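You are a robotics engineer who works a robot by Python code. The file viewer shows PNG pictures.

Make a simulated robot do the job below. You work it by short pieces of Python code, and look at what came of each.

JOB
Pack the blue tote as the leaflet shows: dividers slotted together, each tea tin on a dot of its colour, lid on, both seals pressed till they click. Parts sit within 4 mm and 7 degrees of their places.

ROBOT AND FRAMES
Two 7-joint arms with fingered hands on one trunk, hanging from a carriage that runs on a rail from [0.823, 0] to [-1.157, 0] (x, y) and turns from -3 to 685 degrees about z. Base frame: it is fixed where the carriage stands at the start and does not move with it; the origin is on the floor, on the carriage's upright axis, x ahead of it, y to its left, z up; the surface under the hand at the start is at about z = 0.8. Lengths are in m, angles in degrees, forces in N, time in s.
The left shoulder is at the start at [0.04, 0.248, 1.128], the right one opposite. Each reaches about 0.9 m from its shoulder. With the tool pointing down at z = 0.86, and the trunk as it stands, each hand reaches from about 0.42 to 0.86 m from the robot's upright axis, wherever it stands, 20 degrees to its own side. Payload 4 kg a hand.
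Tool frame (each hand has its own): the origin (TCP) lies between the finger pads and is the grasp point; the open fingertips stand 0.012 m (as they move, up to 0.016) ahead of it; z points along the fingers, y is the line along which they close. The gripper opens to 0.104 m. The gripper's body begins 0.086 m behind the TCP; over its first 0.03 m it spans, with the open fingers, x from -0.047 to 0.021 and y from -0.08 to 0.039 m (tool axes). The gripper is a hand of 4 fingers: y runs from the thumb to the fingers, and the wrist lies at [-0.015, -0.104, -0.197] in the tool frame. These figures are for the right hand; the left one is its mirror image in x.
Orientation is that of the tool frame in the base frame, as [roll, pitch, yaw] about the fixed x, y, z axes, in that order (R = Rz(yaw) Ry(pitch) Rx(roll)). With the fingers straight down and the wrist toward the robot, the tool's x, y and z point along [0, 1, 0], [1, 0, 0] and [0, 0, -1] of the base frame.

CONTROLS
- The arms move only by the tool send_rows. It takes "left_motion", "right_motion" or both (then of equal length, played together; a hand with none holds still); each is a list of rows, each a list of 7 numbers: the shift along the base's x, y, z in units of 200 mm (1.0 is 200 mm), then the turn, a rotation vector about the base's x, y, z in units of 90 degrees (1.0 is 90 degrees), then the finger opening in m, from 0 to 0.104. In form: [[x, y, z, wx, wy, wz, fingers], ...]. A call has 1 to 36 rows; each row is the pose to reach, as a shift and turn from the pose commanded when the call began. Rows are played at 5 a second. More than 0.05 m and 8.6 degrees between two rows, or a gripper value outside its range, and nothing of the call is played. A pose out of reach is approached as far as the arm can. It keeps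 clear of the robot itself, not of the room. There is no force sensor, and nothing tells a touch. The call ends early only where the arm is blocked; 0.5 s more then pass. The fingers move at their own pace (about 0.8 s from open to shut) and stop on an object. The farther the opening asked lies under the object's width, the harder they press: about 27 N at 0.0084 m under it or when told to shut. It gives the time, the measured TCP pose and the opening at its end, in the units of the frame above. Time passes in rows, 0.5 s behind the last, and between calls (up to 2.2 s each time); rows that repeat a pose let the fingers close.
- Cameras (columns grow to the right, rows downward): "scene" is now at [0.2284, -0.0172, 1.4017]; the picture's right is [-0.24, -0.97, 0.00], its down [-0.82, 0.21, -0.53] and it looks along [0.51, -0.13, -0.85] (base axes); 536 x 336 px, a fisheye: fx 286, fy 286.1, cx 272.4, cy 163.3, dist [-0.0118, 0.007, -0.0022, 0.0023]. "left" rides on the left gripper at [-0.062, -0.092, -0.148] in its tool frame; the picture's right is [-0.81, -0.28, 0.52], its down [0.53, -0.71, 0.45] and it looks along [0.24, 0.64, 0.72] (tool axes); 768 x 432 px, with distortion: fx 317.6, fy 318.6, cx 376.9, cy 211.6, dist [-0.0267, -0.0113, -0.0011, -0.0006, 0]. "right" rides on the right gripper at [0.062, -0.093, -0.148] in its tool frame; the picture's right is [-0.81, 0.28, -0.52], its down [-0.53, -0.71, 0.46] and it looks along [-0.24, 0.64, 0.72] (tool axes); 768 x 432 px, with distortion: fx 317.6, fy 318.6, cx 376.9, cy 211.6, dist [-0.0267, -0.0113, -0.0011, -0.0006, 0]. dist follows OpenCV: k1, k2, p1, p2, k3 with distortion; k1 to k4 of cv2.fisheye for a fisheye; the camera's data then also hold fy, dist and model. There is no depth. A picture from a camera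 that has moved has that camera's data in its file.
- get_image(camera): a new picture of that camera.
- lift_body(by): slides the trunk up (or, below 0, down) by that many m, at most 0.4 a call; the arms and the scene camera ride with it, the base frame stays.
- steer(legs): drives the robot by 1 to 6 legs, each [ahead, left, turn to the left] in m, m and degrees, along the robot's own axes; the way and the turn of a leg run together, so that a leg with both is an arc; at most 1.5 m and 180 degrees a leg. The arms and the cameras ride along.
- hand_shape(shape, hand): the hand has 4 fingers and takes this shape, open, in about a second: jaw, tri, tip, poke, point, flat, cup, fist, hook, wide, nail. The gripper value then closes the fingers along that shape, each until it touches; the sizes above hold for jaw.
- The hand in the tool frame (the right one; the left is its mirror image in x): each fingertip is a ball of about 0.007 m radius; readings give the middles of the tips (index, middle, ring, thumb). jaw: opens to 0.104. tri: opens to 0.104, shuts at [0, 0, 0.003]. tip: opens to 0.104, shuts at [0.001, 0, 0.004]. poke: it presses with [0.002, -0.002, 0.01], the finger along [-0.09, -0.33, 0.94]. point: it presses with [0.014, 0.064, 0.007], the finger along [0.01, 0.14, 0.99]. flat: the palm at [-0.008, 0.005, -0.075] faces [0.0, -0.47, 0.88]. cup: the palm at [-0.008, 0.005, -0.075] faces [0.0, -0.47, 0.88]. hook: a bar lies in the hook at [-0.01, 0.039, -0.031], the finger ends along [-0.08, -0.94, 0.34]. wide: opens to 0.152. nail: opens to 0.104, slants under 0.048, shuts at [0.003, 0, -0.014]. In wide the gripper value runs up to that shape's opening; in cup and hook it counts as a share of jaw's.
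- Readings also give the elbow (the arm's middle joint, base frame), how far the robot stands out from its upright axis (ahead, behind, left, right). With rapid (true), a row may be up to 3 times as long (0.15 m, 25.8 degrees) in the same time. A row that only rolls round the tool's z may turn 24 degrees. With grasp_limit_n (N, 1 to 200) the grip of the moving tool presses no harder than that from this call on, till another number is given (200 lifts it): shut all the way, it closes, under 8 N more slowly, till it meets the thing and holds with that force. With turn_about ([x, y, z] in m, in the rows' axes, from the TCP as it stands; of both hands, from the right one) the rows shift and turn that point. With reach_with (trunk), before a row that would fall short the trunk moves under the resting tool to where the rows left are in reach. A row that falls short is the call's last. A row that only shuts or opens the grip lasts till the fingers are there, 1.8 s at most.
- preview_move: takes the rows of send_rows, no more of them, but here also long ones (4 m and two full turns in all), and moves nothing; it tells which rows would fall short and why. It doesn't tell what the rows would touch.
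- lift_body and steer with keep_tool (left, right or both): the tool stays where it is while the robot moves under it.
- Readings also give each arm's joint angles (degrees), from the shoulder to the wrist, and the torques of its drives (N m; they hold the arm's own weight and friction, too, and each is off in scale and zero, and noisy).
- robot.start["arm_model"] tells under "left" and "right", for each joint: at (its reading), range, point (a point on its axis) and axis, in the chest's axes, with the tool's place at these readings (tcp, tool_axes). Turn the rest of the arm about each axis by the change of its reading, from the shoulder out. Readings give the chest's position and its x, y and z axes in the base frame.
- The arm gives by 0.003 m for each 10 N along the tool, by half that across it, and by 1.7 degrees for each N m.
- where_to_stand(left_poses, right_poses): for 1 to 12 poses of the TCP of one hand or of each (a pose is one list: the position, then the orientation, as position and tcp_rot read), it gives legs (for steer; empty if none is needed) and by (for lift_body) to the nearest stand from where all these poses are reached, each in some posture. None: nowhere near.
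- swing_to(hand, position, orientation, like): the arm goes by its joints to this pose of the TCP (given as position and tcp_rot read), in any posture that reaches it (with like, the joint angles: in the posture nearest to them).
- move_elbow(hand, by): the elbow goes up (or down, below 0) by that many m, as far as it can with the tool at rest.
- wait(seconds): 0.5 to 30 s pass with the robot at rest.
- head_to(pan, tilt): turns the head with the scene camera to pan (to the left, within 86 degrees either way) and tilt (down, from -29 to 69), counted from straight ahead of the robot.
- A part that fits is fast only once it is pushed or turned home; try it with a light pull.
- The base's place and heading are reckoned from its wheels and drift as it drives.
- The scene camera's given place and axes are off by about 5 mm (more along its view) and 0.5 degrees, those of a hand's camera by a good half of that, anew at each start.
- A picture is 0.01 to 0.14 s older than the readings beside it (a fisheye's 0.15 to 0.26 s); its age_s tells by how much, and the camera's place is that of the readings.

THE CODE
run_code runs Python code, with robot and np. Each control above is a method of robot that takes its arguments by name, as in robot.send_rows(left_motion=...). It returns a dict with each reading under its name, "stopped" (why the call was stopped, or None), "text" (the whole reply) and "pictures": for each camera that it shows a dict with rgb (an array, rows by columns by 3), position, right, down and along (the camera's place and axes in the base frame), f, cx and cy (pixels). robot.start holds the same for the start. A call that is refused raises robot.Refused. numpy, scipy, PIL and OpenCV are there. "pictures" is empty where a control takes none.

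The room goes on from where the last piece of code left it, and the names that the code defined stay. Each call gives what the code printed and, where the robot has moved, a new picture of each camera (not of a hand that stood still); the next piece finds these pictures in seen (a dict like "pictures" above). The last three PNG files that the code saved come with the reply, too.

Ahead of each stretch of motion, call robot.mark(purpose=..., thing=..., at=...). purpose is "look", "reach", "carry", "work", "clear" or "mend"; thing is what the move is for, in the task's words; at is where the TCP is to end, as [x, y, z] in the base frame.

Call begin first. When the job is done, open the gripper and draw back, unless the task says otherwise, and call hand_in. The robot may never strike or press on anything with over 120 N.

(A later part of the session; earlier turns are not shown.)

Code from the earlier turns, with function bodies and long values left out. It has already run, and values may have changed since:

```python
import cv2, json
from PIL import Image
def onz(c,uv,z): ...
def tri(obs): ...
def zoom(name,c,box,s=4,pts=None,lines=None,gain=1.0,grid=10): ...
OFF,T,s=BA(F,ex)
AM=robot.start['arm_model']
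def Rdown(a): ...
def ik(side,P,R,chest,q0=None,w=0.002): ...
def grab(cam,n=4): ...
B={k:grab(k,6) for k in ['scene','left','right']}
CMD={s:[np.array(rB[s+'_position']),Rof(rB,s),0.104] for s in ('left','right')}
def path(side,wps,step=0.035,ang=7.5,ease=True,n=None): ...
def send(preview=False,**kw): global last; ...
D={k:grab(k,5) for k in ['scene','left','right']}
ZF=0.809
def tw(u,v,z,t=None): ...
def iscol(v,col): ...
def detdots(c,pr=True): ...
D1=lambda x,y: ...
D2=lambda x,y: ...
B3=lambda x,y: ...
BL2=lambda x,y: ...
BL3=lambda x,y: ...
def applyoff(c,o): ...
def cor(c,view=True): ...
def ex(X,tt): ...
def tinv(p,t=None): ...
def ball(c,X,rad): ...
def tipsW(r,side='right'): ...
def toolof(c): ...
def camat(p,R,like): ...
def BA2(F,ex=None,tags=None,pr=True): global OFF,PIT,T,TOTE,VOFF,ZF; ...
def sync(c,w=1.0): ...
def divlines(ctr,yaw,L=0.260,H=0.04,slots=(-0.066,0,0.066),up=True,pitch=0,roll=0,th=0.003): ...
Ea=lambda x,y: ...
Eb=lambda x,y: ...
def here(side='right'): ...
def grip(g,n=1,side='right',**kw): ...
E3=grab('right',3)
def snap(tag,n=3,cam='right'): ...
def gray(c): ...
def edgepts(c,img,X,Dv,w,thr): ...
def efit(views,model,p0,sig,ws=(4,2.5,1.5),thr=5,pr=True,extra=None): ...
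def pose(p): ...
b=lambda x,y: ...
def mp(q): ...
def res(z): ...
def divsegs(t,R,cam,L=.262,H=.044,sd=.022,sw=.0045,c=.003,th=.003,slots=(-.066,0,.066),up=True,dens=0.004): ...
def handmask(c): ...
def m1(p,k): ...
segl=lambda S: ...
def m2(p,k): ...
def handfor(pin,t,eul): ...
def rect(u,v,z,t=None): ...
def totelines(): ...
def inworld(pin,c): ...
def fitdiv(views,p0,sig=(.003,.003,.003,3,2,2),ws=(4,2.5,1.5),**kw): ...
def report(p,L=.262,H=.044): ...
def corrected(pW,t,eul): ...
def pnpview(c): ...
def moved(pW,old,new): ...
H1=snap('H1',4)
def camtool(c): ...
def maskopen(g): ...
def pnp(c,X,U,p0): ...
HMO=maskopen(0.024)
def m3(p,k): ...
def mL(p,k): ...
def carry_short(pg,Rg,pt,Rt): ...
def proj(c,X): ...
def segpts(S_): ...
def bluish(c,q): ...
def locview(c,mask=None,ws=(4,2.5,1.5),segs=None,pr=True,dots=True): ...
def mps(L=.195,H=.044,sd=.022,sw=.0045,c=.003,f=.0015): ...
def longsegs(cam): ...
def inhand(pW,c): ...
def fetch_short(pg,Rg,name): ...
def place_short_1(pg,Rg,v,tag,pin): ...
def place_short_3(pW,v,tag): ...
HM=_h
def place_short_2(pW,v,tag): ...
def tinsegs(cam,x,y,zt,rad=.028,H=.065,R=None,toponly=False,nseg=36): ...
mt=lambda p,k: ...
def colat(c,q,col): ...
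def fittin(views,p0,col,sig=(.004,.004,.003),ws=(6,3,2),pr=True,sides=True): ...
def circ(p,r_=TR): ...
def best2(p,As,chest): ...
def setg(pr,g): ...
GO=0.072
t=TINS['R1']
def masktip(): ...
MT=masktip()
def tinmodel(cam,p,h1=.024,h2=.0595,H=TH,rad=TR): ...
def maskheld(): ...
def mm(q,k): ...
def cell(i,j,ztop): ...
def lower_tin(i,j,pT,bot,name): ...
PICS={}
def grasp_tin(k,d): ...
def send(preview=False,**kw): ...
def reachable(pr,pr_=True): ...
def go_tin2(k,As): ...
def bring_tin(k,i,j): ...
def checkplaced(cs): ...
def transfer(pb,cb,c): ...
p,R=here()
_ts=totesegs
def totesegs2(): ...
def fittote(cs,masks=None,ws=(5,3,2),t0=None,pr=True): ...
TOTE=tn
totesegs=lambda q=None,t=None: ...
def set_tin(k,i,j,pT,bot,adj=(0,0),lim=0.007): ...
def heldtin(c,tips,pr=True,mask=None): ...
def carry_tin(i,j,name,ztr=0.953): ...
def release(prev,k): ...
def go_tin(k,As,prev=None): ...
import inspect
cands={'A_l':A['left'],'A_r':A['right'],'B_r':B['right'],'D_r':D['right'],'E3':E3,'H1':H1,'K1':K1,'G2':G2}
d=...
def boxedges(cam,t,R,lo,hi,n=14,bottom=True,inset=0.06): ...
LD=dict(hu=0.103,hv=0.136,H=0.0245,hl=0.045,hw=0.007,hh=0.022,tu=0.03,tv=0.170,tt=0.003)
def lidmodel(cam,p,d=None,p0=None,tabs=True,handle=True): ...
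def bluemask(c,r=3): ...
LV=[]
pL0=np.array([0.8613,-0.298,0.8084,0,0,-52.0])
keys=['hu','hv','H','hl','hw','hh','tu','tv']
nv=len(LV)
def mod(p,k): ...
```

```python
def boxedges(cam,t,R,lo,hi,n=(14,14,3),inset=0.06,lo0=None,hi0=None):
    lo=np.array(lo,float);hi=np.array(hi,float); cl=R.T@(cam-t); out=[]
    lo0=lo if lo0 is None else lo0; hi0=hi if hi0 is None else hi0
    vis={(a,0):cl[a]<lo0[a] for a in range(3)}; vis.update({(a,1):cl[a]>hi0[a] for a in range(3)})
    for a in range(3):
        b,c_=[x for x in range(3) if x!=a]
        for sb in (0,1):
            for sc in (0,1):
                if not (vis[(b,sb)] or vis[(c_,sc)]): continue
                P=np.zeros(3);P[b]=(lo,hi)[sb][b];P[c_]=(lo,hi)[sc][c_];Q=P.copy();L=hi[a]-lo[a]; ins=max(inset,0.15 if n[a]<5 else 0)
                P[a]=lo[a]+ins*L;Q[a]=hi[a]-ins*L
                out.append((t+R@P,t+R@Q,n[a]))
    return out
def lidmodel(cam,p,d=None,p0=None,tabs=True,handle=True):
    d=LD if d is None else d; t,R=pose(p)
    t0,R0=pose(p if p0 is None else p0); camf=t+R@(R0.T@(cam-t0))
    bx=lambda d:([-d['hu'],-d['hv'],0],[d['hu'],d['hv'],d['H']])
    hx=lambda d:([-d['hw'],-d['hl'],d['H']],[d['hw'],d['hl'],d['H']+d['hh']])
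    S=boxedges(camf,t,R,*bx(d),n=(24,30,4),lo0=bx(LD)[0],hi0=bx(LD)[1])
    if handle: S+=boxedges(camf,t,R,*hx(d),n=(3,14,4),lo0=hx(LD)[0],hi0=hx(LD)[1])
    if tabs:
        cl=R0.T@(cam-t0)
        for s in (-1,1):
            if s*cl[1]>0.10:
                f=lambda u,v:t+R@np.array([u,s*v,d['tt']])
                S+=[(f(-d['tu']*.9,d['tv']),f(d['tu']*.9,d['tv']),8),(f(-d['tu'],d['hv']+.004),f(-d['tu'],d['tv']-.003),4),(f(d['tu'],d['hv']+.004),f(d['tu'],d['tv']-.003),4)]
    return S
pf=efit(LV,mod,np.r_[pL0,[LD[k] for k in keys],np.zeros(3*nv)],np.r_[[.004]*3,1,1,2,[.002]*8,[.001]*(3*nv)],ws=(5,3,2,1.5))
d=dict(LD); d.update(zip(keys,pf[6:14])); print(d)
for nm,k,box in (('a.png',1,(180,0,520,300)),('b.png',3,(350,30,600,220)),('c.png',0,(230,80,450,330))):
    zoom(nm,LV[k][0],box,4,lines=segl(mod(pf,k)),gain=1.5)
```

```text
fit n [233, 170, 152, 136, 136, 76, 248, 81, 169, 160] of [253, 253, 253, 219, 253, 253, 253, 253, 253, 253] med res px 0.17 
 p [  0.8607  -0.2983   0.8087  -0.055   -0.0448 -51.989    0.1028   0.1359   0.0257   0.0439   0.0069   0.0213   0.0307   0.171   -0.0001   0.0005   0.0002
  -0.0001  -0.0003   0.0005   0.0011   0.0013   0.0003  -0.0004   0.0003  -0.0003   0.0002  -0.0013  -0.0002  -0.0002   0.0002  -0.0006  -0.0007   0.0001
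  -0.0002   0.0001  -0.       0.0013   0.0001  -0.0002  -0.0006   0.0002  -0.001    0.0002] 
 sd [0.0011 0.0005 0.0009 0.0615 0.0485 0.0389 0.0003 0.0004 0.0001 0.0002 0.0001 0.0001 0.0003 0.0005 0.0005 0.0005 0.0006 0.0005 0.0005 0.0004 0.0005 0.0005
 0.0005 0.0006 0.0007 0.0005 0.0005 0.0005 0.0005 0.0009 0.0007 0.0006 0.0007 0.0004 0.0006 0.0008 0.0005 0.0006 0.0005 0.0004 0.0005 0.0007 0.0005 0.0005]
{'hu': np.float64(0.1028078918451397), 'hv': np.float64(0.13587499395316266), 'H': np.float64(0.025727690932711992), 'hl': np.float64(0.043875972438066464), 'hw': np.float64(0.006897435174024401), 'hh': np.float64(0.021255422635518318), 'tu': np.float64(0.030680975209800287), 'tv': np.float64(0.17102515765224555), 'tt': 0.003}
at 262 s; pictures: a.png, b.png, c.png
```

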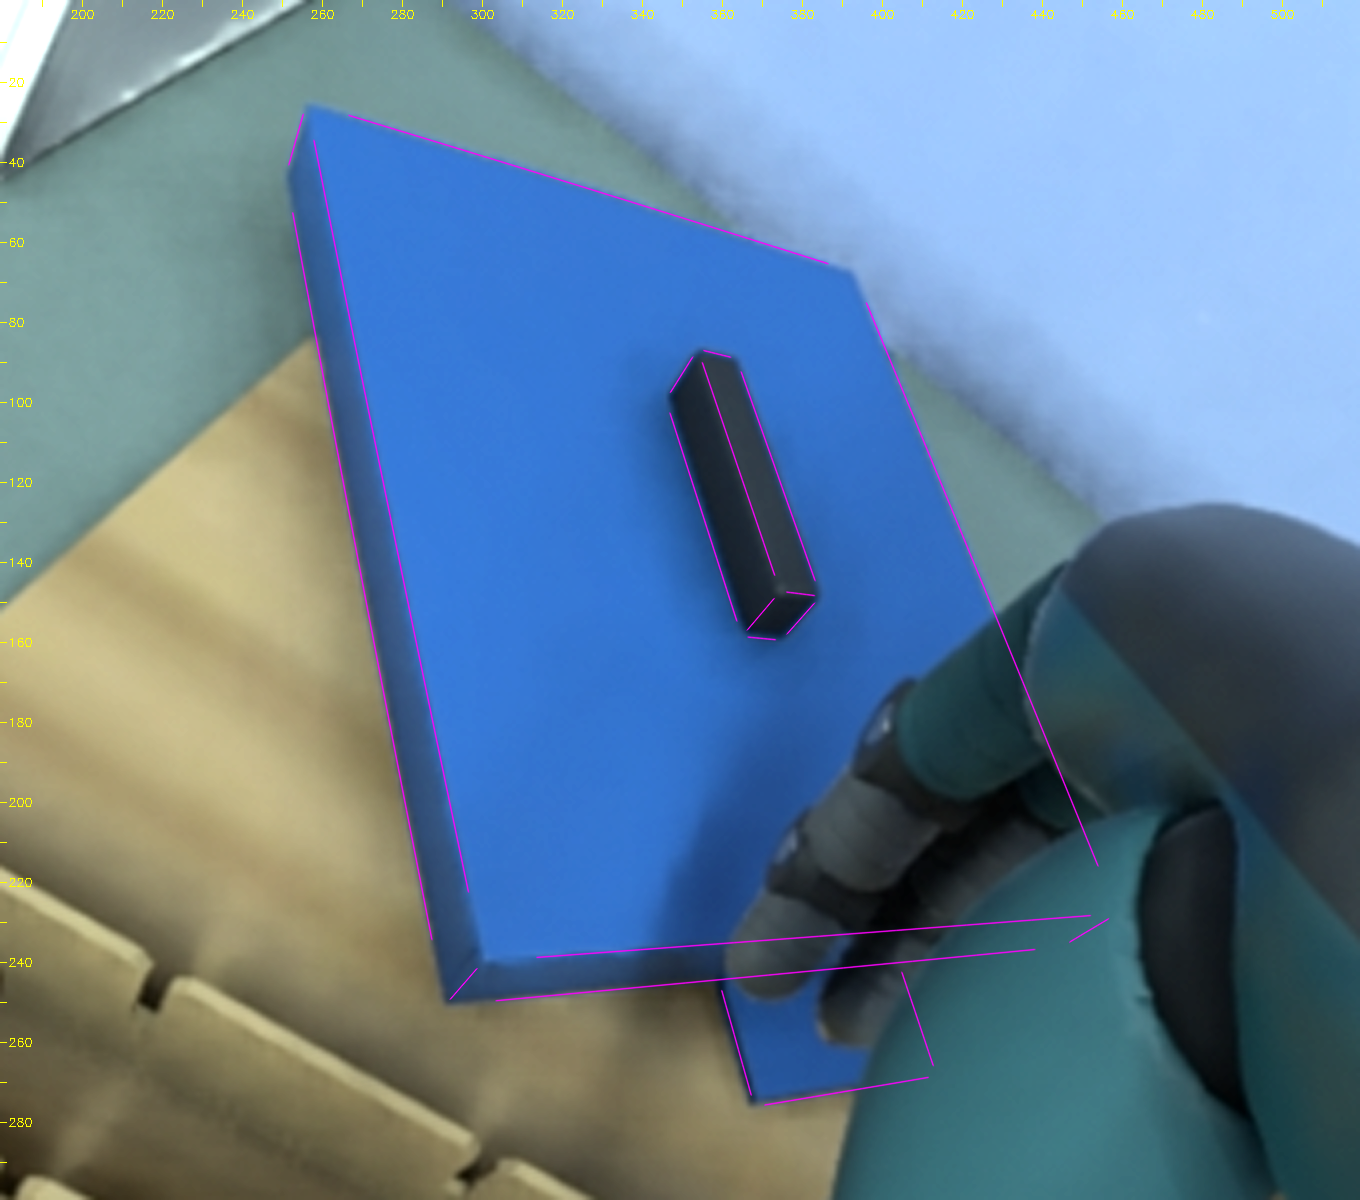

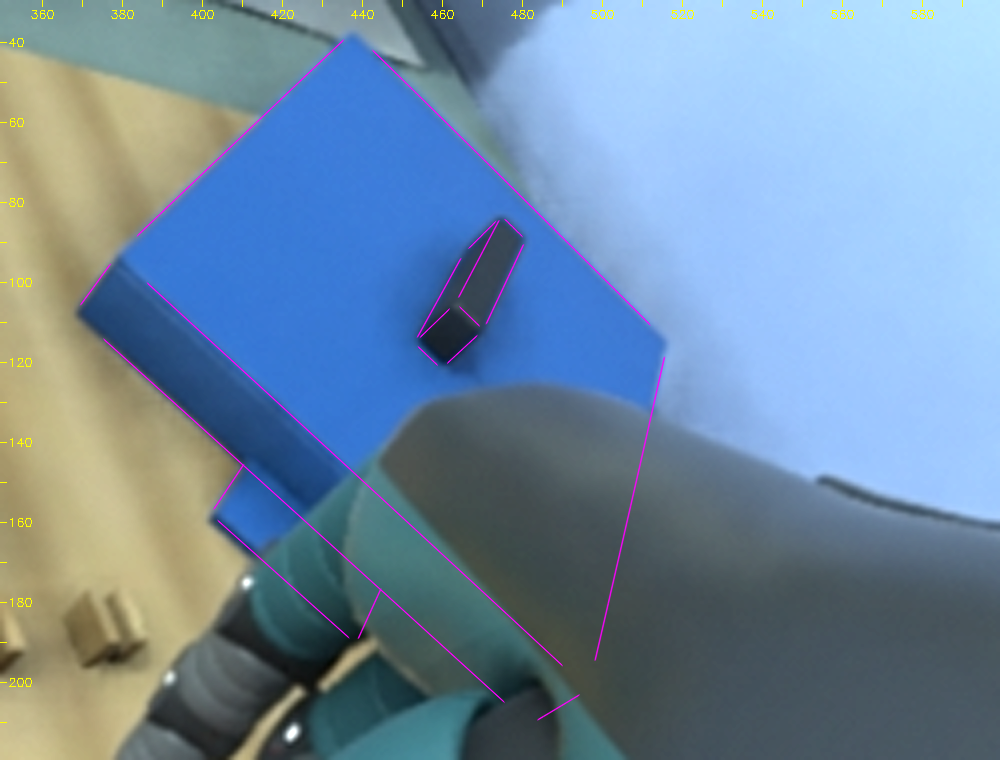

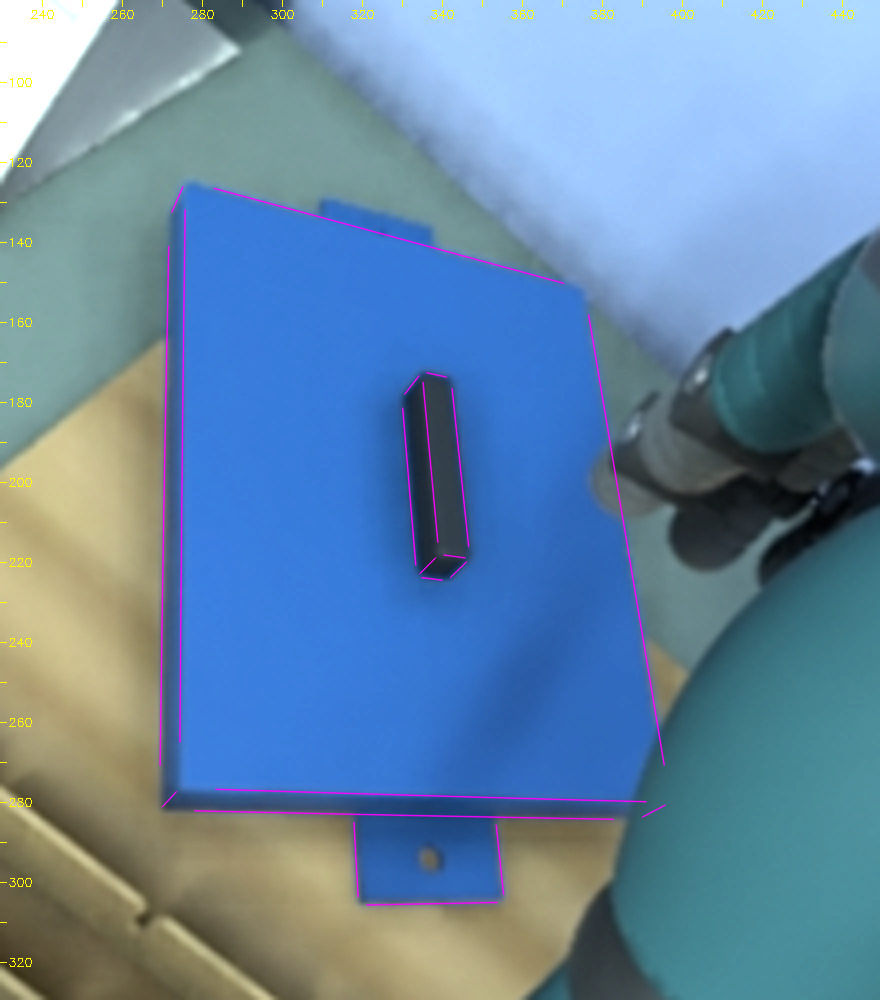

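```python
pL=pf[:6].copy(); pL[3:5]=0
LD.update(hu=0.1029,hv=0.1359,H=0.0258,hl=0.044,hw=0.0069,hh=0.0213,tu=0.0305,tv=0.1705)
print(TOTE)
for s in (-1,1):
    pin=tw(0,s*0.153,0.865); print(s,pin)
    for k,c in PICS.items():
        cc=cor(c); d_=pin-cc['position']; z=d_@cc['along']; uv=proj(cc,pin[None])[0]
        if z>0.05 and 10<uv[0]<758 and 8<uv[1]<424 and not MT[int(uv[1]),int(uv[0])] and np.linalg.norm(d_)<0.45: print('  ',k,np.round(cc['position'],3),round(np.linalg.norm(d_),3),np.round(uv))
```

```text
[0.6483 0.1181 2.9453]
-1 [ 0.6562 -0.0347  0.865 ]
   R2a [ 0.36  -0.3    1.051] 0.439 [408.  68.]
   R4c [ 0.476 -0.007  1.01 ] 0.233 [489. 319.]
   G3b [ 0.55  -0.005  1.065] 0.229 [360. 382.]
   G3c [ 0.549 -0.004  1.012] 0.184 [410. 375.]
   Y2a [ 0.514 -0.151  1.044] 0.256 [350. 167.]
1 [0.6405 0.2709 0.865 ]
   R2z [0.603 0.126 1.037] 0.228 [193. 122.]
   R3b [0.54  0.061 1.064] 0.306 [260.  87.]
   R3c [0.539 0.063 1.008] 0.272 [282.  33.]
   R4z [0.537 0.062 1.035] 0.289 [272.  61.]
   R4b [ 0.477 -0.005  1.064] 0.377 [306.  45.]
   G1z [ 0.475 -0.009  1.036] 0.367 [317.  20.]
   G1b [0.534 0.195 1.063] 0.237 [313. 226.]
   G1c [0.538 0.191 1.012] 0.196 [337. 184.]
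   G2z [0.54  0.194 1.035] 0.212 [321. 207.]
   G2b [0.604 0.066 1.066] 0.289 [175.  79.]
   G4z [0.61  0.065 1.037] 0.27 [168.  44.]
   G4b [0.469 0.126 1.063] 0.299 [355. 150.]
   G4c [0.476 0.126 1.01 ] 0.262 [379. 109.]
   G3z [0.477 0.126 1.037] 0.278 [362. 132.]
   G3b [ 0.55  -0.005  1.065] 0.353 [240.  34.]
   Y4b [0.605 0.198 1.067] 0.218 [211. 248.]
   Y4c [0.606 0.197 1.013] 0.169 [223. 206.]
   Y3z [0.606 0.196 1.038] 0.192 [214. 226.]
   Y3b [0.543 0.128 1.065] 0.265 [280. 153.]
   Y3c [0.544 0.128 1.011] 0.226 [305. 105.]
   Y1z [0.545 0.128 1.039] 0.245 [289. 132.]
   Y1b [0.48  0.059 1.066] 0.333 [326.  96.]
   Y1c [0.481 0.059 1.011] 0.303 [351.  50.]
   Y2z [0.481 0.057 1.039] 0.318 [336.  74.]
   Y2b [0.616 0.    1.067] 0.339 [155.  17.]
at 262 s; pictures: none, as the robot has not moved
```

```python
def montage(name,items,s=6,half=32,gain=2.0,cols=3):
    ims=[]
    for c,P,lines in items:
        uv=proj(c,np.array(P)[None])[0]; h,w=np.asarray(c['rgb']).shape[:2]
        x0=int(np.clip(uv[0]-half,0,w-2*half)); y0=int(np.clip(uv[1]-half,0,h-2*half))
        ims.append(zoom('_t.png',c,(x0,y0,x0+2*half,y0+2*half),s,lines=lines,gain=gain))
    while len(ims)%cols: ims.append(np.zeros_like(ims[0]))
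    Image.fromarray(np.vstack([np.hstack(ims[i:i+cols]) for i in range(0,len(ims),cols)])).save(name)
import os
it=[]
for k,s in (('Y4c',1),('Y3c',1),('Y3z',1),('Y1z',1),('Y2a',-1),('G3c',-1)):
    it.append((cor(PICS[k]),tw(0,s*.153,0.86),[[tw(0,s*.153,0.851),tw(0,s*.153,0.872)]]))
montage('a.png',it,s=7,half=30); os.remove('_t.png')
```

```text
at 262 s; pictures: a.png
```

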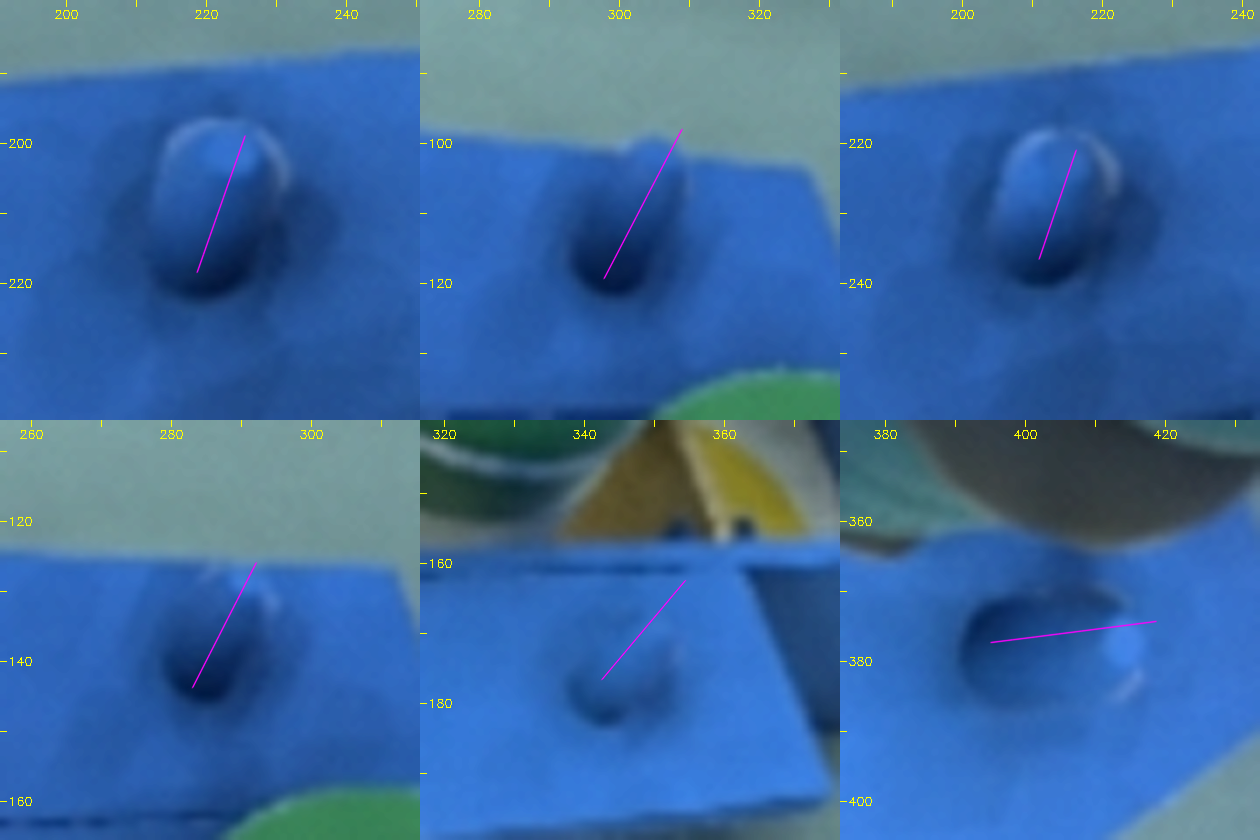

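```python
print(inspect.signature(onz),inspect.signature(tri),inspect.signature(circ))
ZR=ZF+0.0462
for k,uv in (('Y4c',(219.7,214.5)),('Y3c',(298.8,116.3)),('Y3z',(211,233.6)),('Y1z',(284.5,140.5)),('Y2a',(343,178)),('G3c',(398.3,379))):
    P=onz(cor(PICS[k]),uv,ZR); print(k,np.round(tinv(P)*1000,1))
for z in (0.866,0.867,0.868,0.869,0.870):
    print(z,[np.round(tinv(onz(cor(PICS[k]),uv,z))[:2]*1000,1) for k,uv in (('Y4c',(223.5,201.5)),('Y3c',(305,102)),('G3c',(414,377.3)))])
c=LV[0][0]; t,R=pose(pf[:6]); t=t+pf[14:17]
print('hole',R.T@(onz(c,(336.8,294.2),t[2]+0.003)-t))
```

```text
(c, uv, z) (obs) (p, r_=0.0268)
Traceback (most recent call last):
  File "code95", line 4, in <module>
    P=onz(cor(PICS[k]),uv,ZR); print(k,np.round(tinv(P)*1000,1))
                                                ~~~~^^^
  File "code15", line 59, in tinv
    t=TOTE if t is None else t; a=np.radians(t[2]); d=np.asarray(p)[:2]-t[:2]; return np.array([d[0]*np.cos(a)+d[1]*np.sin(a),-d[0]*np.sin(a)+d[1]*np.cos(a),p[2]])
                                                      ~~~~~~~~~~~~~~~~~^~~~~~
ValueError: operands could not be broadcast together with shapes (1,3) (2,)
at 262 s; pictures: none, as the robot has not moved
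```

```python
oz=lambda c,uv,z:onz(c,uv,z).reshape(3)
for k,uv in (('Y4c',(219.7,214.5)),('Y3c',(298.8,116.3)),('Y3z',(211,233.6)),('Y1z',(284.5,140.5)),('Y2a',(343,178)),('G3c',(398.3,379))):
    P=oz(cor(PICS[k]),uv,ZR); print(k,np.round(tinv(P)*1000,1))
for z in (0.865,0.866,0.867,0.868,0.869,0.870):
    print(z,[np.round(tinv(oz(cor(PICS[k]),uv,z))[:2]*1000,1) for k,uv in (('Y4c',(223.5,201.5)),('Y3c',(305,102)),('G3c',(414,377.3)))])
c=LV[0][0]; t,R=pose(pf[:6]); t=t+pf[14:17]
print('hole',R.T@(oz(c,(336.8,294.2),t[2]+0.003)-t))
# planned path for the lid
AL=-52.0
hL=np.array([pL[0],pL[1],pL[2]+LD['H']+LD['hh']]); print('handle top',hL)
p,R=here()
rows=path('right',[(p+[0,-0.01,0.025],R,GO),([0.745,-0.13,0.95],Rdown(0),GO),([hL[0]-0.01,hL[1]+0.005,0.925],Rdown(AL),GO)],step=0.04,ang=8)
print(len(rows)); send(right=rows,preview=True); print(last['text'] if False else '')
```

```text
Y4c [  0.9 155.1 851.1]
Y3c [  1.6 155.7 851.1]
Y3z [  0.4 154.8 851.1]
Y1z [  2.1 156.  851.1]
Y2a [  -0.1 -154.4  851.1]
G3c [   1.6 -154.6  851.1]
0.865 [array([  0.7, 155.3]), array([  1., 156.]), array([   1.7, -154.8])]
0.866 [array([  0.4, 154.8]), array([  0.3, 155. ]), array([   1. , -154.5])]
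0.867 [array([  0.2, 154.3]), array([ -0.5, 154.1]), array([   0.3, -154.3])]
0.868 [array([ -0.1, 153.8]), array([ -1.2, 153.1]), array([  -0.5, -154. ])]
0.869 [array([ -0.4, 153.3]), array([ -1.9, 152.1]), array([  -1.2, -153.7])]
0.87 [array([ -0.6, 152.8]), array([ -2.6, 151.2]), array([  -1.9, -153.5])]
hole [-0.0003 -0.1537  0.0029]
handle top [ 0.8607 -0.2983  0.8558]
15
15 rows: every row is in reach
right fingertips at the last pose, as now bent (base frame): [[0.874, -0.322, 0.921], [0.842, -0.294, 0.972], [0.827, -0.302, 0.981], [0.827, -0.262, 0.922]]

at 262 s; pictures: scene
```

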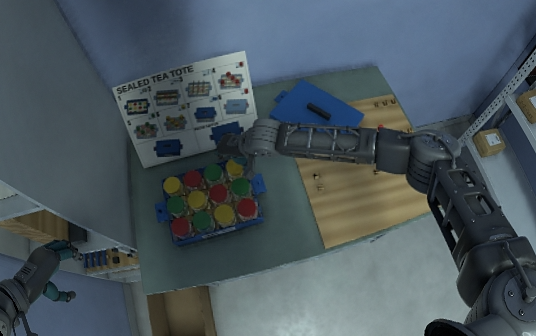

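```python
ZG=hL[2]-0.010   # TCP height on the handle
place=np.r_[TOTE[:2],ZR+(ZG-pL[2])]
print('grip z',ZG,'place',place)
full=rows[1::2]+[rows[-1],([hL[0],hL[1],ZG],Rdown(AL),0.03),([hL[0],hL[1],ZG+0.05],Rdown(AL),0),([0.80,-0.295,0.935],Rdown(-35),0),([0.73,-0.25,0.94],Rdown(-15),0),([0.67,-0.12,0.94],Rdown(0),0),([0.65,0.05,0.935],Rdown(3),0),(place+[0,0,0.04],Rdown(3),0),(place,Rdown(3),0)]
full=[(np.array(a,float),b,c_) for a,b,c_ in full]
print(reachable(full))
# clearance of hand points to the leaflet box along the approach
def handpts(p,R,g=0.104):
    loc=np.array([[x,y,z] for x in(-0.047,0.024) for y in(-0.068,0.074) for z in(-0.129,0.011)]+[[0.062+dx,-0.093+dy,-0.148] for dx in(-.03,.03) for dy in(-.03,.03)]+[[-0.015+dx,-0.104+dy,-0.197] for dx in(-.05,.05) for dy in(-.05,.05)])
    return p+loc@R.T
def leafdist(X):
    X=np.atleast_2d(X); xf=0.82+0.35*np.clip(X[:,2]-0.80,0,0.3)
    dx=np.maximum(xf-X[:,0],0); dy=np.maximum(np.maximum(-0.085-X[:,1],X[:,1]-0.33),0); return np.hypot(dx,dy).min()
print([round(leafdist(handpts(p_,R_)),3) for p_,R_,g in rows])
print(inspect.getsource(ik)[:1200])
```

```text
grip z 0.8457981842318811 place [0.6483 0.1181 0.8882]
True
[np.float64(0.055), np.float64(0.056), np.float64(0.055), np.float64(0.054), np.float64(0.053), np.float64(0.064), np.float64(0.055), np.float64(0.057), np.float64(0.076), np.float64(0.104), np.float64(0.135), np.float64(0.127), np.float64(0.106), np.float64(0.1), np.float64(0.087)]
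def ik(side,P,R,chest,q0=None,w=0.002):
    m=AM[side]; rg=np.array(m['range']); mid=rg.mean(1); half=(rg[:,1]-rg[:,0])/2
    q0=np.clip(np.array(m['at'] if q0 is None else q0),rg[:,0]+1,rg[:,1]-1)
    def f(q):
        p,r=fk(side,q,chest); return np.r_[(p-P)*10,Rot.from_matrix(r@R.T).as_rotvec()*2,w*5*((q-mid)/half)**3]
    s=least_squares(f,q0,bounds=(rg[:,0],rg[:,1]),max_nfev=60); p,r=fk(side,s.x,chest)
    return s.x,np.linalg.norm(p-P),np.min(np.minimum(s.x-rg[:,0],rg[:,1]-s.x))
at 262 s; pictures: scene
```

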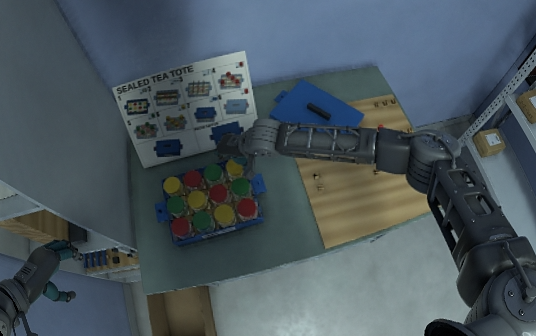

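```python
p,R=here()
tgt=np.array([hL[0],hL[1],0.905])
rows=path('right',[(p+[0,-0.01,0.025],R,GO),([0.745,-0.13,0.945],Rdown(0),GO),(tgt,Rdown(AL),GO)],step=0.04,ang=8)
assert reachable(rows)
robot.mark(purpose='reach',thing='lid',at=[hL[0],hL[1],ZG])
r=send(right=rows)
r=robot.hand_shape(shape='tri',hand='right'); CMD['right'][2]=0.104; print(r['text'])
cL=snap('La',3); PICS['La']=cL
zoom('a.png',cor(cL),(0,0,768,432),2,lines=segl(lidmodel(cor(cL)['position'],pL)),gain=1.3)
cl=grab('left',4); cl['tag']='Lleft'; cs=grab('scene',4); cs['tag']='Lscene'
zoom('b.png',cor(cs),(140,140,290,260),7,gain=1.8)
zoom('c.png',cor(cl),(0,0,768,432),2,gain=1.5,lines=segl(_ts()))
```

```text
t=265.5 n=15 right p=[ 0.8619 -0.298   0.9055] dp(mm)=[1.2 0.3 0.5] drot=[-0.07  0.58  0.1 ] gap=0.0736 q=[55.8, 31.6, -65.5, 49.4, 26.6, -70.7, 88.2] elbow=[0.4723, -0.3388, 1.2052]
time_s: 266.4
left_position: [0.4314, 0.3818, 1.1512]
left_tcp_rot: [179.8, -0.1, 67.8]
left_finger_gap: 0.0605
left_shape: jaw
left_fingertips: [[-0.0063, 0.0375, 0.005], [0.0107, 0.0371, 0.0033], [0.0282, 0.0381, -0.0003], [0.0001, -0.0382, 0.003]]
left_joint angles: [51.3, 107.5, -57.9, 140.3, 89.7, -41.2, 5.3]
left_joint torques: [3.24, 6.11, 5.34, 0.43, 0.26, 0.53, 0.1]
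left_elbow: [0.015, 0.5574, 1.4147]
right_position: [0.8616, -0.298, 0.9052]
right_tcp_rot: [-179.9, 0.5, 38.2]
right_finger_gap: 0.095
right_shape: tri
right_fingertips: [[0.0074, 0.0577, 0.0031], [-0.0093, 0.0529, 0.0039], [-0.0251, -0.0062, -0.0562], [0.0007, -0.0583, 0.0022]]
right_joint angles: [55.7, 31.6, -65.6, 49.6, 26.4, -70.7, 88.3]
right_joint torques: [19.87, 3.59, 7.11, 2.09, -0.52, 0.09, 0.07]
right_elbow: [0.4706, -0.3397, 1.2062]
trunk travel left (down, up): [-0.482, 0.281]
robot x, y, heading: [0.1201, -0.0024, 9.7]
stands out: [0.726, 0.094, 0.641, 0.494]
chest position: [0.1192, 0.0, 1.3594]
chest axes: [[0.9852, 0.1715, 0.0], [-0.1715, 0.9852, 0.0], [0.0, 0.0, 1.0]]
head pan, tilt: [-25.0, 63.0]
at 267 s; pictures: scene, right, a.png, b.png, c.png
```

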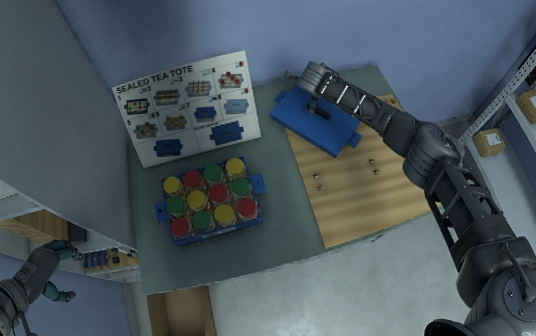

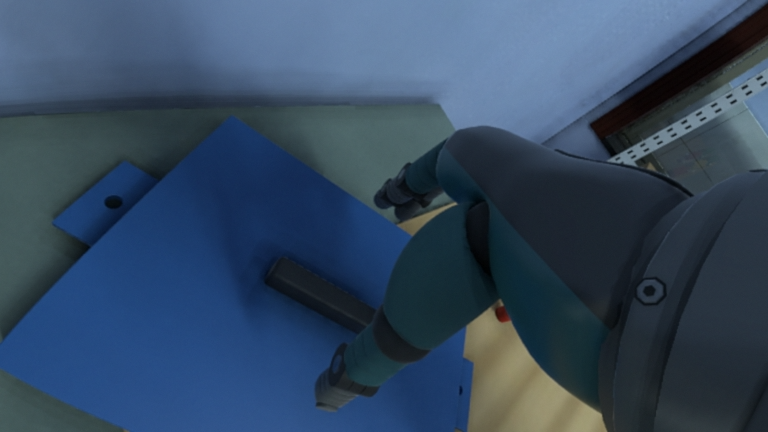

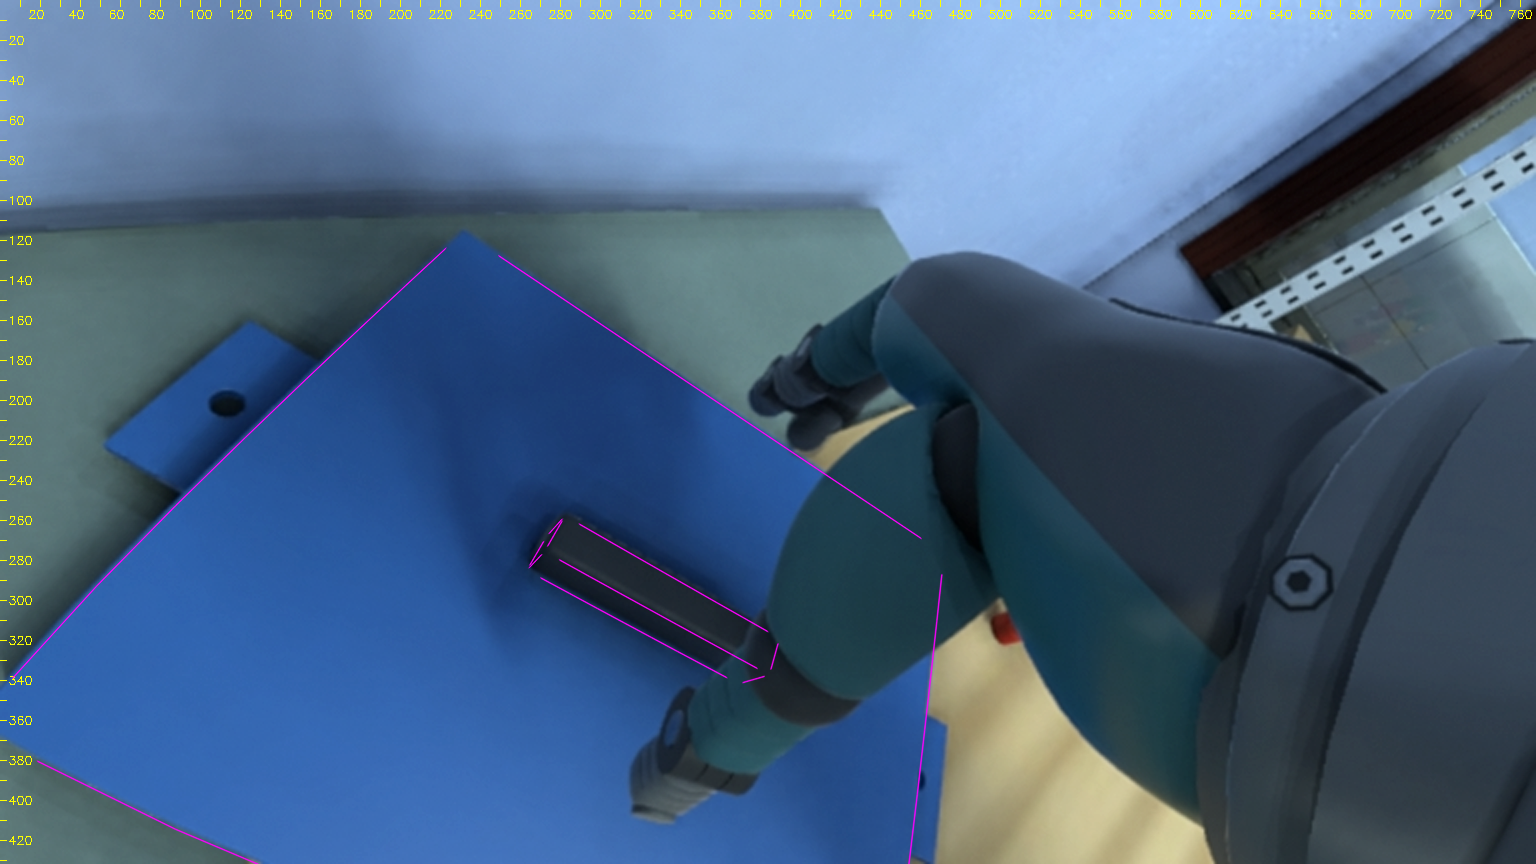

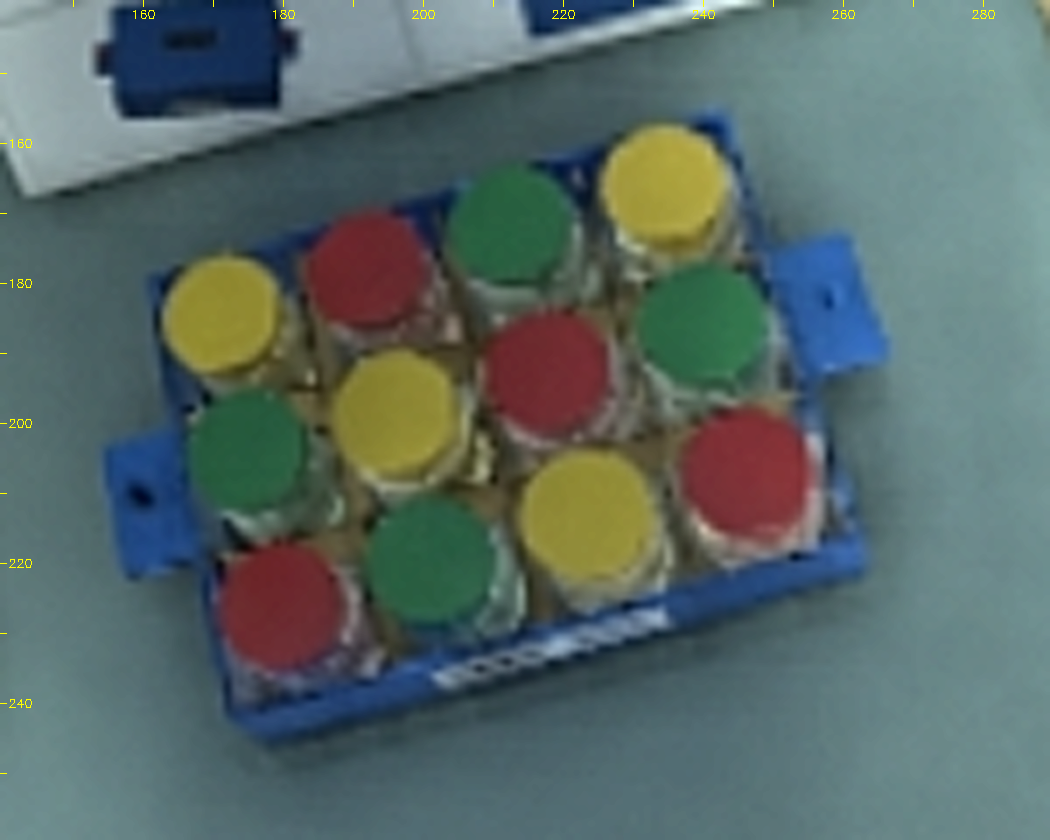

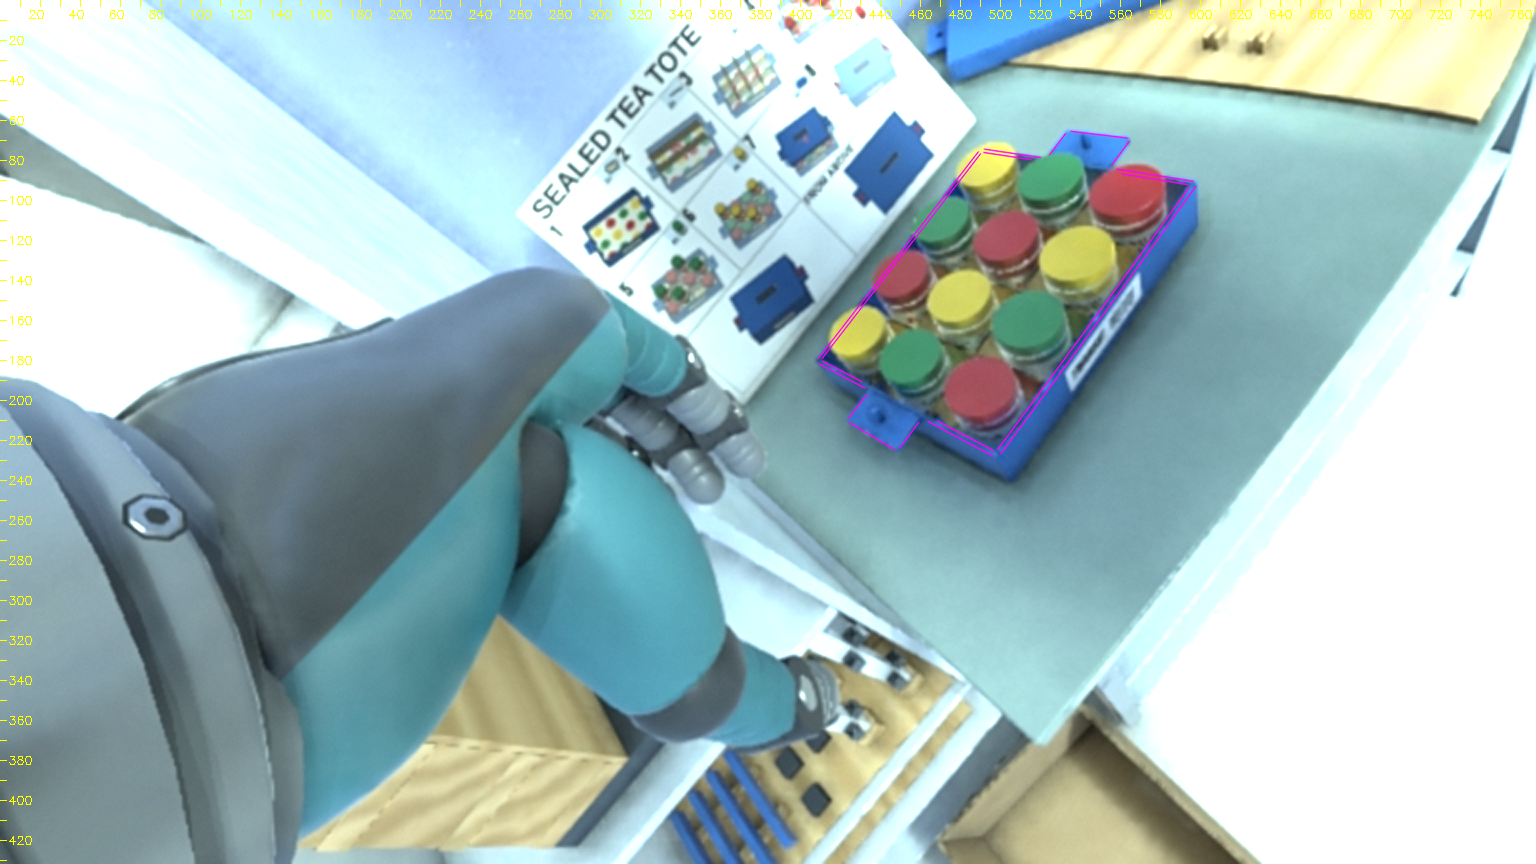

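```python
print(AM['right']['range'])
LD.update(hr=0.0052,hp=0.154)
def hidden(cl,P,lo,hi):
    d_=cl-P; d_=np.where(np.abs(d_)<1e-9,1e-9,d_); a=(np.array(lo)-P)/d_; b=(np.array(hi)-P)/d_
    t0=np.minimum(a,b).max(); t1=np.maximum(a,b).min(); return t1>max(t0,0.004) and t0<1
def lidmodel(cam,p,d=None,p0=None,tabs=True,handle=True):
    d=LD if d is None else d; t,R=pose(p)
    t0,R0=pose(p if p0 is None else p0); cl=R0.T@(cam-t0); camf=t+R@cl
    bx=lambda d:([-d['hu'],-d['hv'],0],[d['hu'],d['hv'],d['H']])
    hx=lambda d:([-d['hw'],-d['hl'],d['H']],[d['hw'],d['hl'],d['H']+d['hh']])
    S=boxedges(camf,t,R,*bx(d),n=(30,40,4),lo0=bx(LD)[0],hi0=bx(LD)[1])
    if handle: S+=boxedges(camf,t,R,*hx(d),n=(3,14,4),lo0=hx(LD)[0],hi0=hx(LD)[1])
    if tabs:
        def loc(d):
            L=[]
            for s in (-1,1):
                f=lambda u,v:np.array([u,s*v,d['tt']])
                us=np.linspace(-.9,.9,4)*d['tu']; vs=np.linspace(d['hv']+.003,d['tv']-.003,5)
                L+=[(f(us[i],d['tv']),f(us[i+1],d['tv']),4) for i in range(3)]
                for e in(-1,1): L+=[(f(e*d['tu'],vs[i]),f(e*d['tu'],vs[i+1]),2) for i in range(4)]
                an=np.radians(np.arange(0,361,30)); r_=d['hr']/np.cos(np.radians(15))
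                L+=[(f(r_*np.cos(an[i]),d['hp']+r_*np.sin(an[i])),f(r_*np.cos(an[i+1]),d['hp']+r_*np.sin(an[i+1])),1) for i in range(12)]
            return L
        lo,hi=np.array(bx(LD)[0])-[0,.0015,0],np.array(bx(LD)[1])+[0,.0015,0]
        for (a,b,n),(a0,b0,_) in zip(loc(d),loc(LD)):
            if not(hidden(cl,a0,lo,hi) or hidden(cl,b0,lo,hi)): S.append((t+R@a,t+R@b,n))
    return S
def lidmask(c,r=4):
    im=np.asarray(c['rgb']).astype(float); b=(im[...,2]>1.45*im[...,1])&(im[...,2]>2.2*im[...,0])&(im[...,2]>30)
    b=cv2.morphologyEx(b.astype(np.uint8),cv2.MORPH_OPEN,np.ones((3,3),np.uint8))
    return ~(cv2.dilate(b,np.ones((2*r+1,2*r+1),np.uint8))>0)
def handmask(c,poly):
    m=np.zeros(np.asarray(c['rgb']).shape[:2],np.uint8); cv2.fillPoly(m,[np.array(poly,np.int32)],1); return m>0
cL['mask']=lidmask(cL)|handmask(cL,[(370,190),(450,120),(768,100),(768,432),(600,432),(500,310),(440,360),(385,400),(340,418),(308,412),(310,370),(335,338),(378,300),(385,255),(405,232)])
k2=['hr','hp','tv','tu']
def mod2(p,k):
    d=dict(LD); d.update(zip(k2,p[6:])); return lidmodel(cor(cL)['position'],p[:6],d,pL)
pf2=efit([(cor(cL),cL)],mod2,np.r_[pL,[LD[k] for k in k2]],np.r_[.003,.003,.0015,.4,.4,1,[.001]*4],ws=(4,2.5,1.5),thr=3)
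zoom('a.png',cor(cL),(0,100,480,432),3,lines=segl(mod2(pf2,0)),gain=1.6)
print('tool by camera',camtool(cL)[0],toolof(cL)[0],CMD['right'][0]); print(inhand(pf2[:6],cL))
```

```text
[[-66.0, 170.0], [-23.0, 147.0], [-147.0, 147.0], [2.0, 144.0], [-164.0, 164.0], [-115.0, 115.0], [-172.0, 172.0]]
fit n [164] of [257] med res px 0.18 
 p [  0.8615  -0.2985   0.8095  -0.0151   0.1037 -52.0475   0.0049   0.1545   0.1705   0.0304] 
 sd [0.0001 0.0001 0.0001 0.0675 0.0975 0.0481 0.0002 0.0002 0.0001 0.0002]
tool by camera [ 0.862  -0.2978  0.9063] [ 0.862  -0.2978  0.9063] [ 0.8607 -0.2983  0.905 ]
[ 0.0006  0.0001 -0.0967  0.5454 -0.0995  0.0128]
at 267 s; pictures: a.png
```

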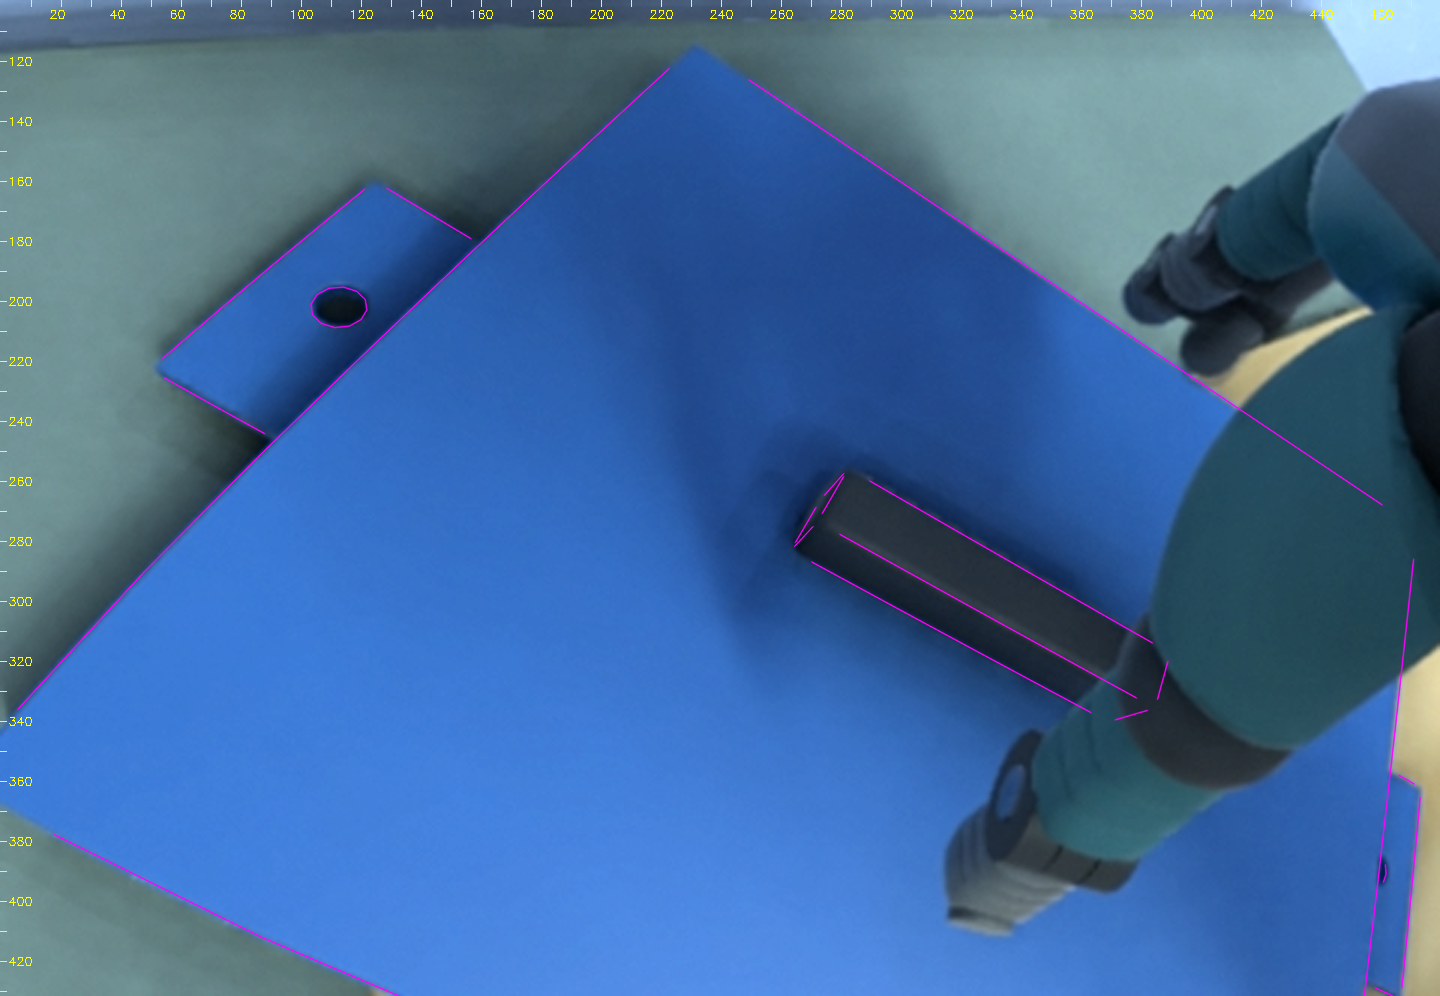

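```python
LD.update(hr=0.005,hp=0.1543)
p,R=here(); tgt=p+[0,0,-0.0562]
robot.mark(purpose='reach',thing='lid',at=list(tgt))
rows=[(p+[0,0,-0.006],R,0.036),(p+[0,0,-0.018],R,0.036),(p+[0,0,-0.032],R,0.036),(p+[0,0,-0.045],R,0.036),(p+[0,0,-0.053],R,0.036),(tgt,R,0.036)]
assert reachable(rows)
r=send(right=rows); print(r['right_fingertips'])
c=snap('Lb',2); PICS['Lb']=c
zoom('a.png',cor(c),(200,140,480,400),4,lines=segl(lidmodel(cor(c)['position'],pf2[:6])),gain=2.0)
print(inhand(pf2[:6],c))
```

```text
t=268.9 n=6 right p=[ 0.8597 -0.298   0.8495] dp(mm)=[-1.   0.3  0.7] drot=[-0.23  0.46  0.2 ] gap=0.036 q=[54.1, 24.5, -65.8, 35.4, 24.3, -61.7, 88.1] elbow=[0.4725, -0.2984, 1.1912]
[[0.0083, 0.0251, 0.0038], [-0.0084, 0.0259, 0.0035], [-0.0246, -0.0076, -0.0548], [0.0001, -0.025, 0.0027]]
[ 0.0009  0.0014 -0.0393  0.6012 -0.1195 -0.0408]
at 269 s; pictures: scene, right, a.png
```

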